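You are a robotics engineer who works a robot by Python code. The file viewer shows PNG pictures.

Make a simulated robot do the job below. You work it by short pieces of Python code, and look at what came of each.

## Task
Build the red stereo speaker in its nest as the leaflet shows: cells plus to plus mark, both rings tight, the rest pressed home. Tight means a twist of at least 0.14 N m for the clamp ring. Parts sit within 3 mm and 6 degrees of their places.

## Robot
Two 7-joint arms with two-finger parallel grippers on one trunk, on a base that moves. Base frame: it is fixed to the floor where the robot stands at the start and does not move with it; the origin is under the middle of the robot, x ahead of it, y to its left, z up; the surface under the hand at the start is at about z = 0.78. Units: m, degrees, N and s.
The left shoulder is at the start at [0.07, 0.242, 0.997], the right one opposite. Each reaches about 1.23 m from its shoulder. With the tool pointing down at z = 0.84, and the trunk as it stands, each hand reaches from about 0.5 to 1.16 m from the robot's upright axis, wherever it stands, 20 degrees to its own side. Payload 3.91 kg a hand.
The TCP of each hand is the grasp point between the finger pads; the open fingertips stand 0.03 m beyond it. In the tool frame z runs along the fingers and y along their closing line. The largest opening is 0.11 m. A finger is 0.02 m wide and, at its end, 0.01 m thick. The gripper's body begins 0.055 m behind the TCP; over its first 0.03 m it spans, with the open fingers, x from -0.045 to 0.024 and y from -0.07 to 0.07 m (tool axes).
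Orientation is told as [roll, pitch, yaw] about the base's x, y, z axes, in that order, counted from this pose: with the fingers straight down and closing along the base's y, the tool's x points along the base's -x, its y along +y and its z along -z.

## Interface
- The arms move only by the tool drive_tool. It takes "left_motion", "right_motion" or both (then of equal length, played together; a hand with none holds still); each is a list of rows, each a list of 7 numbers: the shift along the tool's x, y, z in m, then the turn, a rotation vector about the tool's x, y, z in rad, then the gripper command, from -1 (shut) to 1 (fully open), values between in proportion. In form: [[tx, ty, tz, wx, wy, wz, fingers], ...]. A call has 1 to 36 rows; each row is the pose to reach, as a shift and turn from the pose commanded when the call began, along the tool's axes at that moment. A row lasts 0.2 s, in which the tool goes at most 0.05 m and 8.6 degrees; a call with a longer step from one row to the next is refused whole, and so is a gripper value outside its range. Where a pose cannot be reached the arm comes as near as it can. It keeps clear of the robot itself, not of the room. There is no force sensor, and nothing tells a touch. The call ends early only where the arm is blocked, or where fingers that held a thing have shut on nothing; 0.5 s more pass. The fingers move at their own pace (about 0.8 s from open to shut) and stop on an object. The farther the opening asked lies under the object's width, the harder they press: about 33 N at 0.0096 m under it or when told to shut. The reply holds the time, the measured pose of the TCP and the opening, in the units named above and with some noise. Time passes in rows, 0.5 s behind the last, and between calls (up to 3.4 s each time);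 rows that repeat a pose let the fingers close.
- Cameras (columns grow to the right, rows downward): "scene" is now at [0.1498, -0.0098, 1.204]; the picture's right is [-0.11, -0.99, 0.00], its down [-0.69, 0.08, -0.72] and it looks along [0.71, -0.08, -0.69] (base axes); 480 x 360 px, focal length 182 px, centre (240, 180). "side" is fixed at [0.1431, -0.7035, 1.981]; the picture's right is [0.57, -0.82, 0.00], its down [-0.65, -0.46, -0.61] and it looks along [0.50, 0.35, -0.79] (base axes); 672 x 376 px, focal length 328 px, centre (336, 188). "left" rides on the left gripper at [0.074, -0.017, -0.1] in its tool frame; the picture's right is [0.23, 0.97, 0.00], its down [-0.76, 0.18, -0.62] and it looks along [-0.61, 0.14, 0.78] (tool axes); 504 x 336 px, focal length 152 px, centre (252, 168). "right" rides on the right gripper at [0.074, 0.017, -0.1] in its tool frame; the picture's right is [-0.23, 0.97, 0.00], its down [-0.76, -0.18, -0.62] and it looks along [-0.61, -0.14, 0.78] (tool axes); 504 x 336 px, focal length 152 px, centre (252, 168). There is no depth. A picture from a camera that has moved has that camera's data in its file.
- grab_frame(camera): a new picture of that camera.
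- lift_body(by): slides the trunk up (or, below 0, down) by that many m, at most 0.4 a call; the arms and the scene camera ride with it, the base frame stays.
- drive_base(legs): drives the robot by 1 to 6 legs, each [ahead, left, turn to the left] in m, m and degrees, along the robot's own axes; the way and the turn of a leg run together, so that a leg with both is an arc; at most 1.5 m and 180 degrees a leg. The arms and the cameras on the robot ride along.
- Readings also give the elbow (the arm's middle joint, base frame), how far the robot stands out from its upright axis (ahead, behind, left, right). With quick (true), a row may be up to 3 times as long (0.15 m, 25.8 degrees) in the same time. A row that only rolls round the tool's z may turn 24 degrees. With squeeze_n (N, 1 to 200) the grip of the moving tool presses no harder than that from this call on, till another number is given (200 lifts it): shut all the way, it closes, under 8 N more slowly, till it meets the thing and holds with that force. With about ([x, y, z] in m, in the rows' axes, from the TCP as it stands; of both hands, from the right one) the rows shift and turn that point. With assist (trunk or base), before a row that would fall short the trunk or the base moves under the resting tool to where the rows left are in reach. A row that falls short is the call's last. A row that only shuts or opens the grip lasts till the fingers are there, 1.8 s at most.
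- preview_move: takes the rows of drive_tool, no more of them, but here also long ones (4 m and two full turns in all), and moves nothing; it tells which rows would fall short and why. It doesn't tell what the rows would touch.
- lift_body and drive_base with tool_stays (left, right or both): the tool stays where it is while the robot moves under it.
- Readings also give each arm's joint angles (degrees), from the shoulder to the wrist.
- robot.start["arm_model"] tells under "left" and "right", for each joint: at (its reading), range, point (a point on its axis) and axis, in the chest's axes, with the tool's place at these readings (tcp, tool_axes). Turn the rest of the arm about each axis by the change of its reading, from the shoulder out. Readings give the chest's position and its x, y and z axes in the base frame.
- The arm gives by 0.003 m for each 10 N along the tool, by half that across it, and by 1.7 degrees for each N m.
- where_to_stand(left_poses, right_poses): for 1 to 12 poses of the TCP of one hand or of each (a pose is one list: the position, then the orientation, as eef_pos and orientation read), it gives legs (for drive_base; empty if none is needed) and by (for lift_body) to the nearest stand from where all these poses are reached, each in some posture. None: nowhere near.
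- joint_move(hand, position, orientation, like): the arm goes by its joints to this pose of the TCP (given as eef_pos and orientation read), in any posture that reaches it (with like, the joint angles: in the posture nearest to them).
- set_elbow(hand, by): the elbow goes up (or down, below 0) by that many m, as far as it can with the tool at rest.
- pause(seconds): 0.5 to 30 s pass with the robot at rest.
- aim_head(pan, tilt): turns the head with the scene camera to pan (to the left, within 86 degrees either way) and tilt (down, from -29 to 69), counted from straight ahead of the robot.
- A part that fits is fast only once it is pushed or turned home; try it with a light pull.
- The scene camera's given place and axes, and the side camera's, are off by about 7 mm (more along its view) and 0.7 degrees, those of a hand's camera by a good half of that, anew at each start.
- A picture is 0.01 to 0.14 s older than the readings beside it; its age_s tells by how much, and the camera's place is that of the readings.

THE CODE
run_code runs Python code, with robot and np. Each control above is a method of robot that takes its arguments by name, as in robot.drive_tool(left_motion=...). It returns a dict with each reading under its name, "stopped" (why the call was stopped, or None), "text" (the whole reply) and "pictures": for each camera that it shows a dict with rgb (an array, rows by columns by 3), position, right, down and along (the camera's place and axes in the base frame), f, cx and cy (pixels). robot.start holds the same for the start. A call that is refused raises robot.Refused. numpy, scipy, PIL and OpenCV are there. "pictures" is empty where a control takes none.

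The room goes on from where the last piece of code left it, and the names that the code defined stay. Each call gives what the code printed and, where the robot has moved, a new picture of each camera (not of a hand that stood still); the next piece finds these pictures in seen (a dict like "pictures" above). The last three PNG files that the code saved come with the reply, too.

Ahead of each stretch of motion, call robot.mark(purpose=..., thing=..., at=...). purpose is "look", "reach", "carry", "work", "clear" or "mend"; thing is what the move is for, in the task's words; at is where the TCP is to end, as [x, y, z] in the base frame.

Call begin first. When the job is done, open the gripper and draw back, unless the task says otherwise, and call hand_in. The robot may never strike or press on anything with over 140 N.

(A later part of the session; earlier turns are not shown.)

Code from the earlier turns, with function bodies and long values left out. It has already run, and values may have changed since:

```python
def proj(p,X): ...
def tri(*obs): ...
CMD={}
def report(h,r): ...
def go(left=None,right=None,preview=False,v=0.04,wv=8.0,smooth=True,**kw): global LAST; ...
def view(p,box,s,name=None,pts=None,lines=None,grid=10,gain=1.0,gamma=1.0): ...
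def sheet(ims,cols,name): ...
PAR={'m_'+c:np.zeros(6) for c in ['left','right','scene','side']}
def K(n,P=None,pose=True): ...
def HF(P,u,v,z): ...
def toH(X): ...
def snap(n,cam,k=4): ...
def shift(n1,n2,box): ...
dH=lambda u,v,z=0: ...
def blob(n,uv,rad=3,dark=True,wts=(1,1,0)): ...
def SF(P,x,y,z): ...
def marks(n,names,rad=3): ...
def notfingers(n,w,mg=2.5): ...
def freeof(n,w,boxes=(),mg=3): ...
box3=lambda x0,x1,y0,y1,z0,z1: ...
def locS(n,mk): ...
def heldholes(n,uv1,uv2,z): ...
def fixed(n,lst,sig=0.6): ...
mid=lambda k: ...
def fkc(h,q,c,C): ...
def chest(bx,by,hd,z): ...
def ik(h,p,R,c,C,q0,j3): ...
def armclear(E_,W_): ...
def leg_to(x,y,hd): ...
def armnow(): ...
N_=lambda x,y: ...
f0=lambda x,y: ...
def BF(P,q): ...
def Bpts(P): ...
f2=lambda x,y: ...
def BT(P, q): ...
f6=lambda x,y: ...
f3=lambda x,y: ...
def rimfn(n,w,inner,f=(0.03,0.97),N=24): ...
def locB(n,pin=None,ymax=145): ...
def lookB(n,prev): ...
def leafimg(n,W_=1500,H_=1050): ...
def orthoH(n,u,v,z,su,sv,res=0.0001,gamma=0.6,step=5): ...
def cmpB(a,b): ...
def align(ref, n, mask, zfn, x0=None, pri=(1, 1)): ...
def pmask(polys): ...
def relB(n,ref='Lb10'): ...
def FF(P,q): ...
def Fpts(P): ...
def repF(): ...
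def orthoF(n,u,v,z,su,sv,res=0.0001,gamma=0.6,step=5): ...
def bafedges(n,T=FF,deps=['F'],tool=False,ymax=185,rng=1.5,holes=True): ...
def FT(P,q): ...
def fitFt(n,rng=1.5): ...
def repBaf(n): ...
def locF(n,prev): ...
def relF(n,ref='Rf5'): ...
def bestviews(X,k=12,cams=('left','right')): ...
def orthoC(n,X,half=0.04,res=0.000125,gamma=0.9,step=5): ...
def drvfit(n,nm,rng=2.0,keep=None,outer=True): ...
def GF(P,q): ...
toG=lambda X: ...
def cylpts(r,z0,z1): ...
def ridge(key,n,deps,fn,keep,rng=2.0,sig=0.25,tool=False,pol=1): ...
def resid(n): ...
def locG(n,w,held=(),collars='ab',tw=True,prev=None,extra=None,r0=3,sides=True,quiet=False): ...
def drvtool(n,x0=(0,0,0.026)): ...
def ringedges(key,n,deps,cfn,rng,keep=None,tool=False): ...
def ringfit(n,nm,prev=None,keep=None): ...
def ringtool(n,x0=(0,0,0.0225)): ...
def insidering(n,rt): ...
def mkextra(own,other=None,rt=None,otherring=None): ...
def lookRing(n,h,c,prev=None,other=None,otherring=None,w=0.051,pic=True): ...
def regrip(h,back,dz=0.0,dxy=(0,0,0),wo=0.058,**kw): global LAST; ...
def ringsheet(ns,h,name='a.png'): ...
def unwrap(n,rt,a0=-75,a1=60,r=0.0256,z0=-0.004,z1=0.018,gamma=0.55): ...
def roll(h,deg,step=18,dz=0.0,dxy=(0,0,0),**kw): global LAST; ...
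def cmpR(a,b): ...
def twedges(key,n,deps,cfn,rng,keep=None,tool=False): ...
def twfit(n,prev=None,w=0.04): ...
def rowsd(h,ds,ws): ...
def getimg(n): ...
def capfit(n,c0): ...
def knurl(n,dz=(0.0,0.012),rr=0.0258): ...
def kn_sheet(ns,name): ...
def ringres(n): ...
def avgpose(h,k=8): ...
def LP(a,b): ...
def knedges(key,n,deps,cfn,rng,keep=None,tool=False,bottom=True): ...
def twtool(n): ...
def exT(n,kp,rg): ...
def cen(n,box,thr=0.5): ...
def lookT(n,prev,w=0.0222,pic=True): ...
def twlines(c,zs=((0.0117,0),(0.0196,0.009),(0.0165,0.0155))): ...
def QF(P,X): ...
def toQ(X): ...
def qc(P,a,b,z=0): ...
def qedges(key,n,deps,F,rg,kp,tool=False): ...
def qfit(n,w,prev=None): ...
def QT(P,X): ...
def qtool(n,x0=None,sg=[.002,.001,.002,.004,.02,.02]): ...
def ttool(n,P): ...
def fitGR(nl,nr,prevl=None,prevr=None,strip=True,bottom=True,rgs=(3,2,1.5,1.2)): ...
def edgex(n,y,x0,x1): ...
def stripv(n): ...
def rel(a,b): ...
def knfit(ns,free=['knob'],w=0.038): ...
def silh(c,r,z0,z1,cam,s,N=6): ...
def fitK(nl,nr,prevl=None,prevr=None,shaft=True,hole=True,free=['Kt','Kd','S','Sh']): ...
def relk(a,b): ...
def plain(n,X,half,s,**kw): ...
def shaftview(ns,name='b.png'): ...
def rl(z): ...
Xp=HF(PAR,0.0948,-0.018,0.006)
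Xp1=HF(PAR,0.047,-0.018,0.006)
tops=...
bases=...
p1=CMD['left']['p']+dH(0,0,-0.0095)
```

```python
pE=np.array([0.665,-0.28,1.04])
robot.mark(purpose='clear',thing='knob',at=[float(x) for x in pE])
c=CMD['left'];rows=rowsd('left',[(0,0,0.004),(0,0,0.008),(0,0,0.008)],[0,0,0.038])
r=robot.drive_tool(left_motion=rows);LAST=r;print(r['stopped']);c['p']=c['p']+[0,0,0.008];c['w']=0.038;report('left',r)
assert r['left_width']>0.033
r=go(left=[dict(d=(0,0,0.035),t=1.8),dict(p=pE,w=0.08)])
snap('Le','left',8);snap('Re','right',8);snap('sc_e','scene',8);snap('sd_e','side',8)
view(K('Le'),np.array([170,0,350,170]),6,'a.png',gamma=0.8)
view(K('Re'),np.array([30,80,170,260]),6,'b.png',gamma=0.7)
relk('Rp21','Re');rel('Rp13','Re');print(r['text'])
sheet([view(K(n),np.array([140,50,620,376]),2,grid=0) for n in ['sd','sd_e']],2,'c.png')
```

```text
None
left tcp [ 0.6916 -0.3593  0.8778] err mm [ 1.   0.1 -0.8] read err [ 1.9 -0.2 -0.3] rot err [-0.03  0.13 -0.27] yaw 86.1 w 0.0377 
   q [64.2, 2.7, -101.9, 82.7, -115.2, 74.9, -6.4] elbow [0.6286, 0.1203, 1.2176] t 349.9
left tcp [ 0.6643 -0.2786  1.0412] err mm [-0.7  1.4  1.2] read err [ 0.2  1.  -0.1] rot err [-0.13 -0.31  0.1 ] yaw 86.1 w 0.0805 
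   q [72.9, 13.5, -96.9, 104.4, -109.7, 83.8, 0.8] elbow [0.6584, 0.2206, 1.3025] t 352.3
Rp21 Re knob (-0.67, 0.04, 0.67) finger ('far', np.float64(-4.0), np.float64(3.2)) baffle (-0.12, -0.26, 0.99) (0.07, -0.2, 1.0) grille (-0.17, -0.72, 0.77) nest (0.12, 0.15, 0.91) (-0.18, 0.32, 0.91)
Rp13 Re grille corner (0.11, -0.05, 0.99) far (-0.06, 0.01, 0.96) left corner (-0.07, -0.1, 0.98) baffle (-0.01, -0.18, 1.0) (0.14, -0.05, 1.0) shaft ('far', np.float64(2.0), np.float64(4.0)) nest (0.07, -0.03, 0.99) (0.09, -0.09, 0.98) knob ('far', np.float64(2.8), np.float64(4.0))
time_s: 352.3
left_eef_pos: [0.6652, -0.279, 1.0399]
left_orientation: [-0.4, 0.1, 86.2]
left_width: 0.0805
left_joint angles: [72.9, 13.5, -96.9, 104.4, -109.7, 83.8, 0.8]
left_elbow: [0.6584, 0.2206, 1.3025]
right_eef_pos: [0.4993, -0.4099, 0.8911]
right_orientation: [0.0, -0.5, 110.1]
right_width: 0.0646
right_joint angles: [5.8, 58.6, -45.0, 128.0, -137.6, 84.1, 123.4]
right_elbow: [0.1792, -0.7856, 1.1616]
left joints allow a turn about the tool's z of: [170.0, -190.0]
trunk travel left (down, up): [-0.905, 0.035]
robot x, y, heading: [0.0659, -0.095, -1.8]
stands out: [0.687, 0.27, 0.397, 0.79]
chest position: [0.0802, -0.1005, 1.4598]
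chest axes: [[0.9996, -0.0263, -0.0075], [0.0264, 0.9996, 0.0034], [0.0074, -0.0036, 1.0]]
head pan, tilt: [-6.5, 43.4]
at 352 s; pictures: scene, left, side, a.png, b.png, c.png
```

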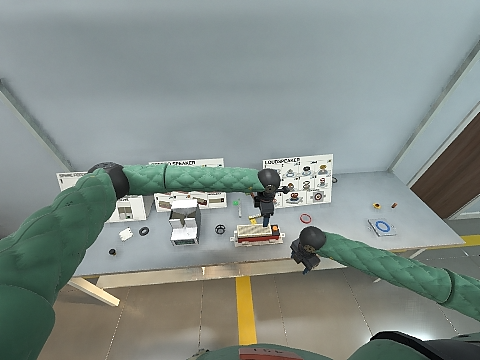

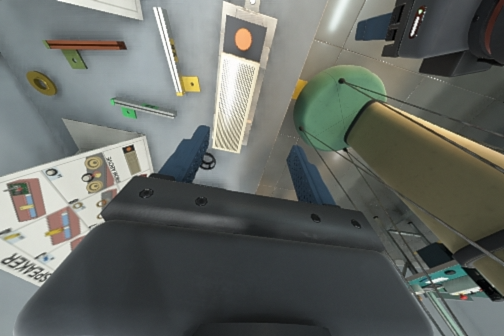

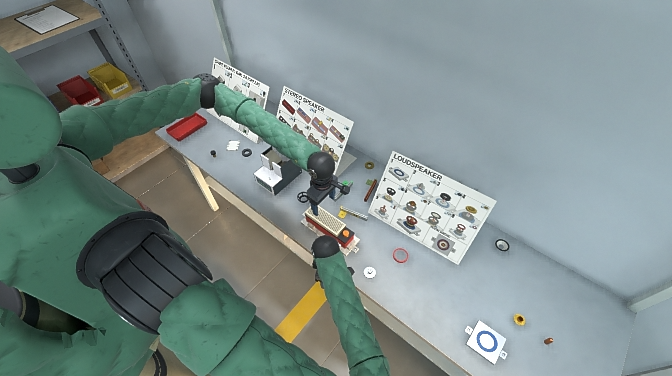

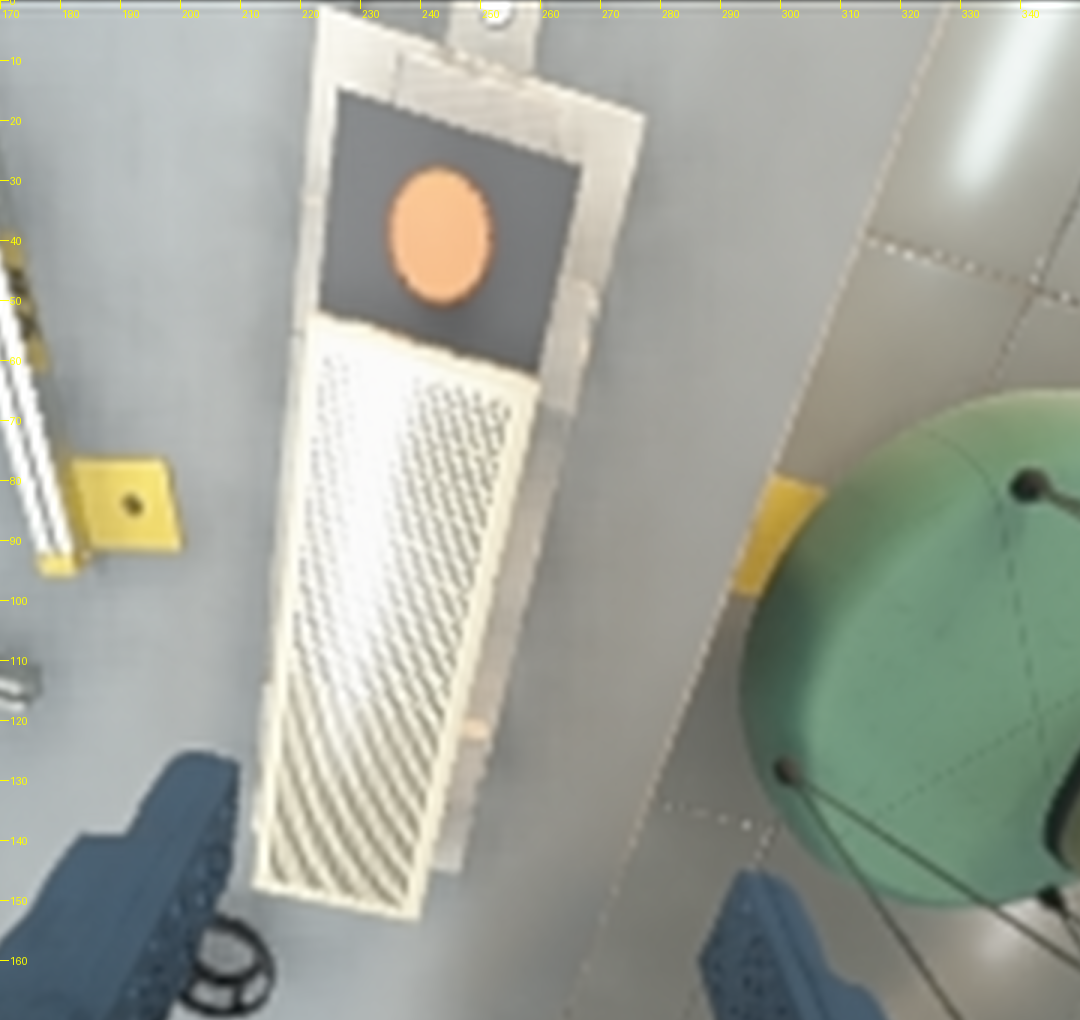

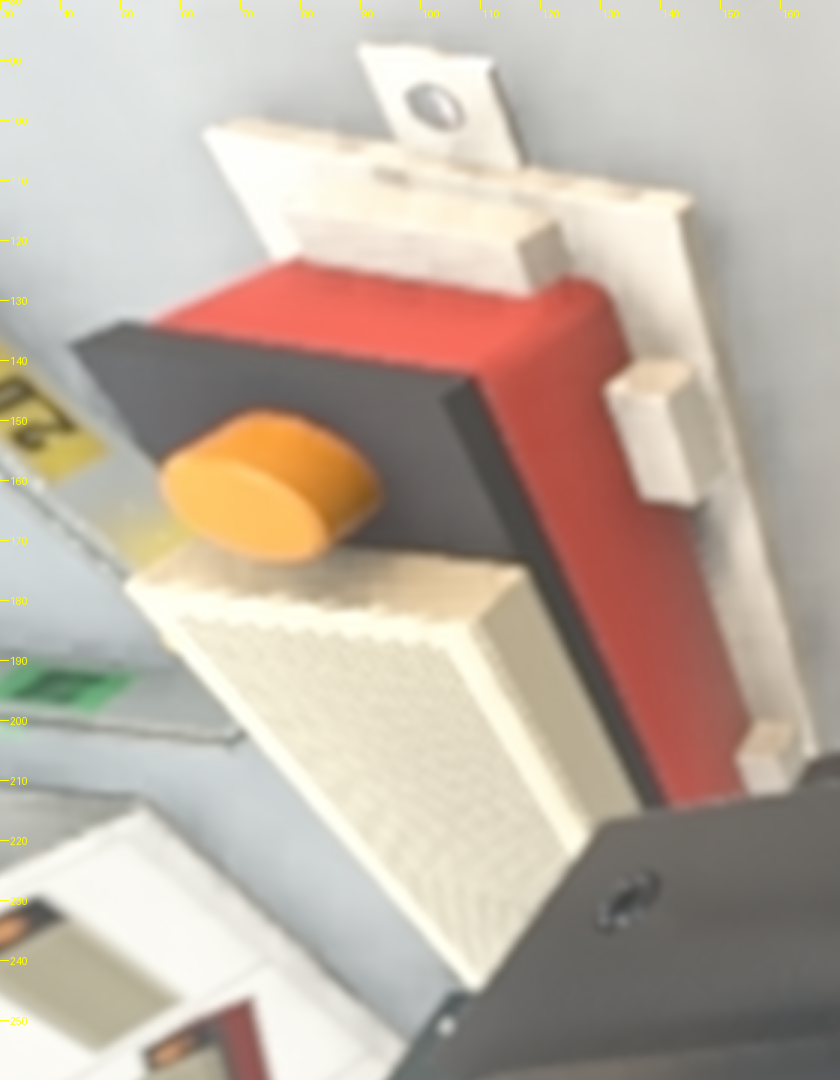

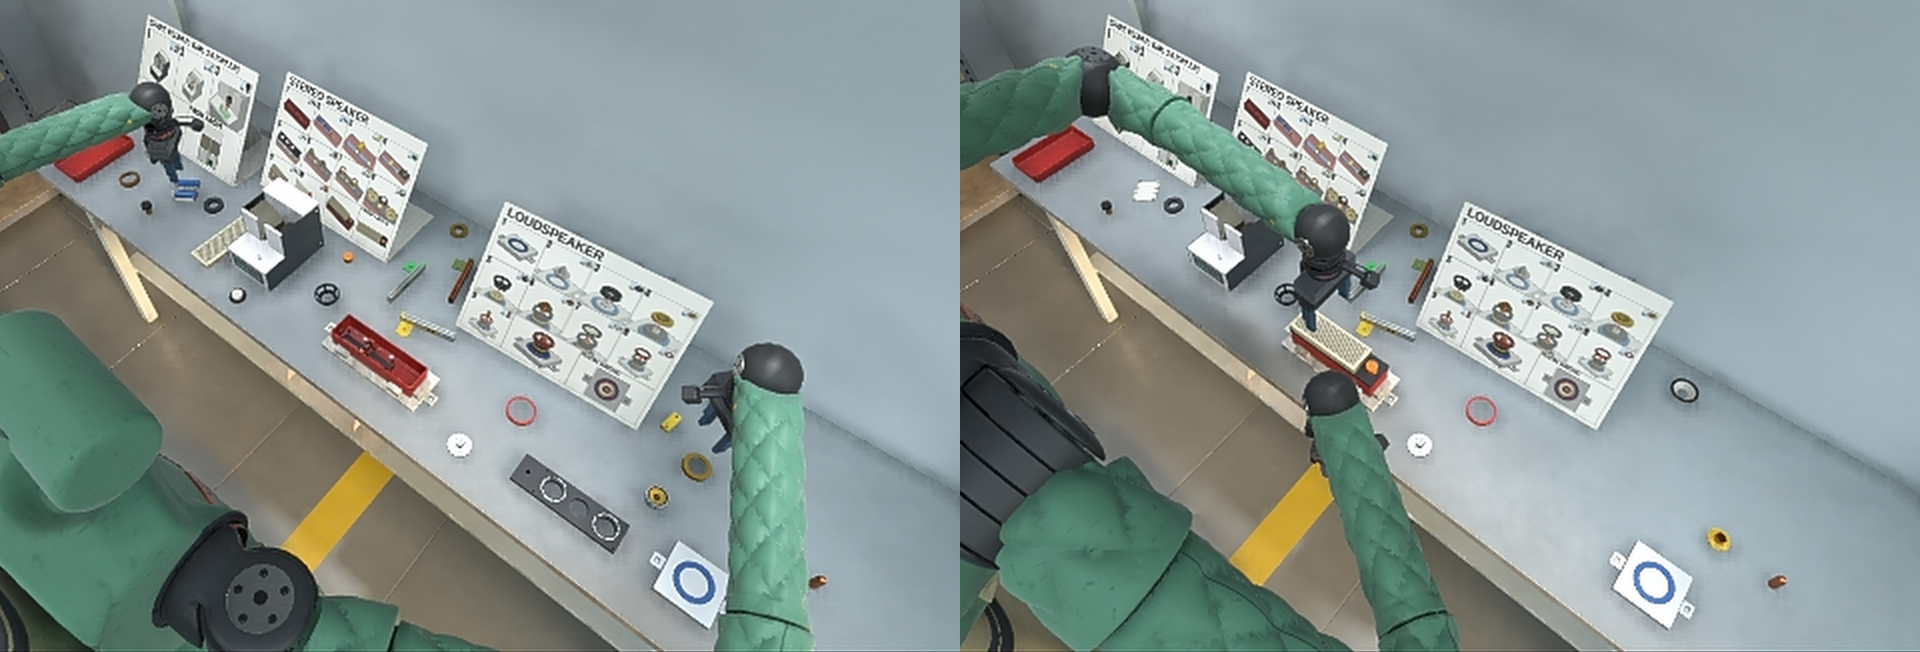

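Request:
hand_in()

```text
Handed in.
```

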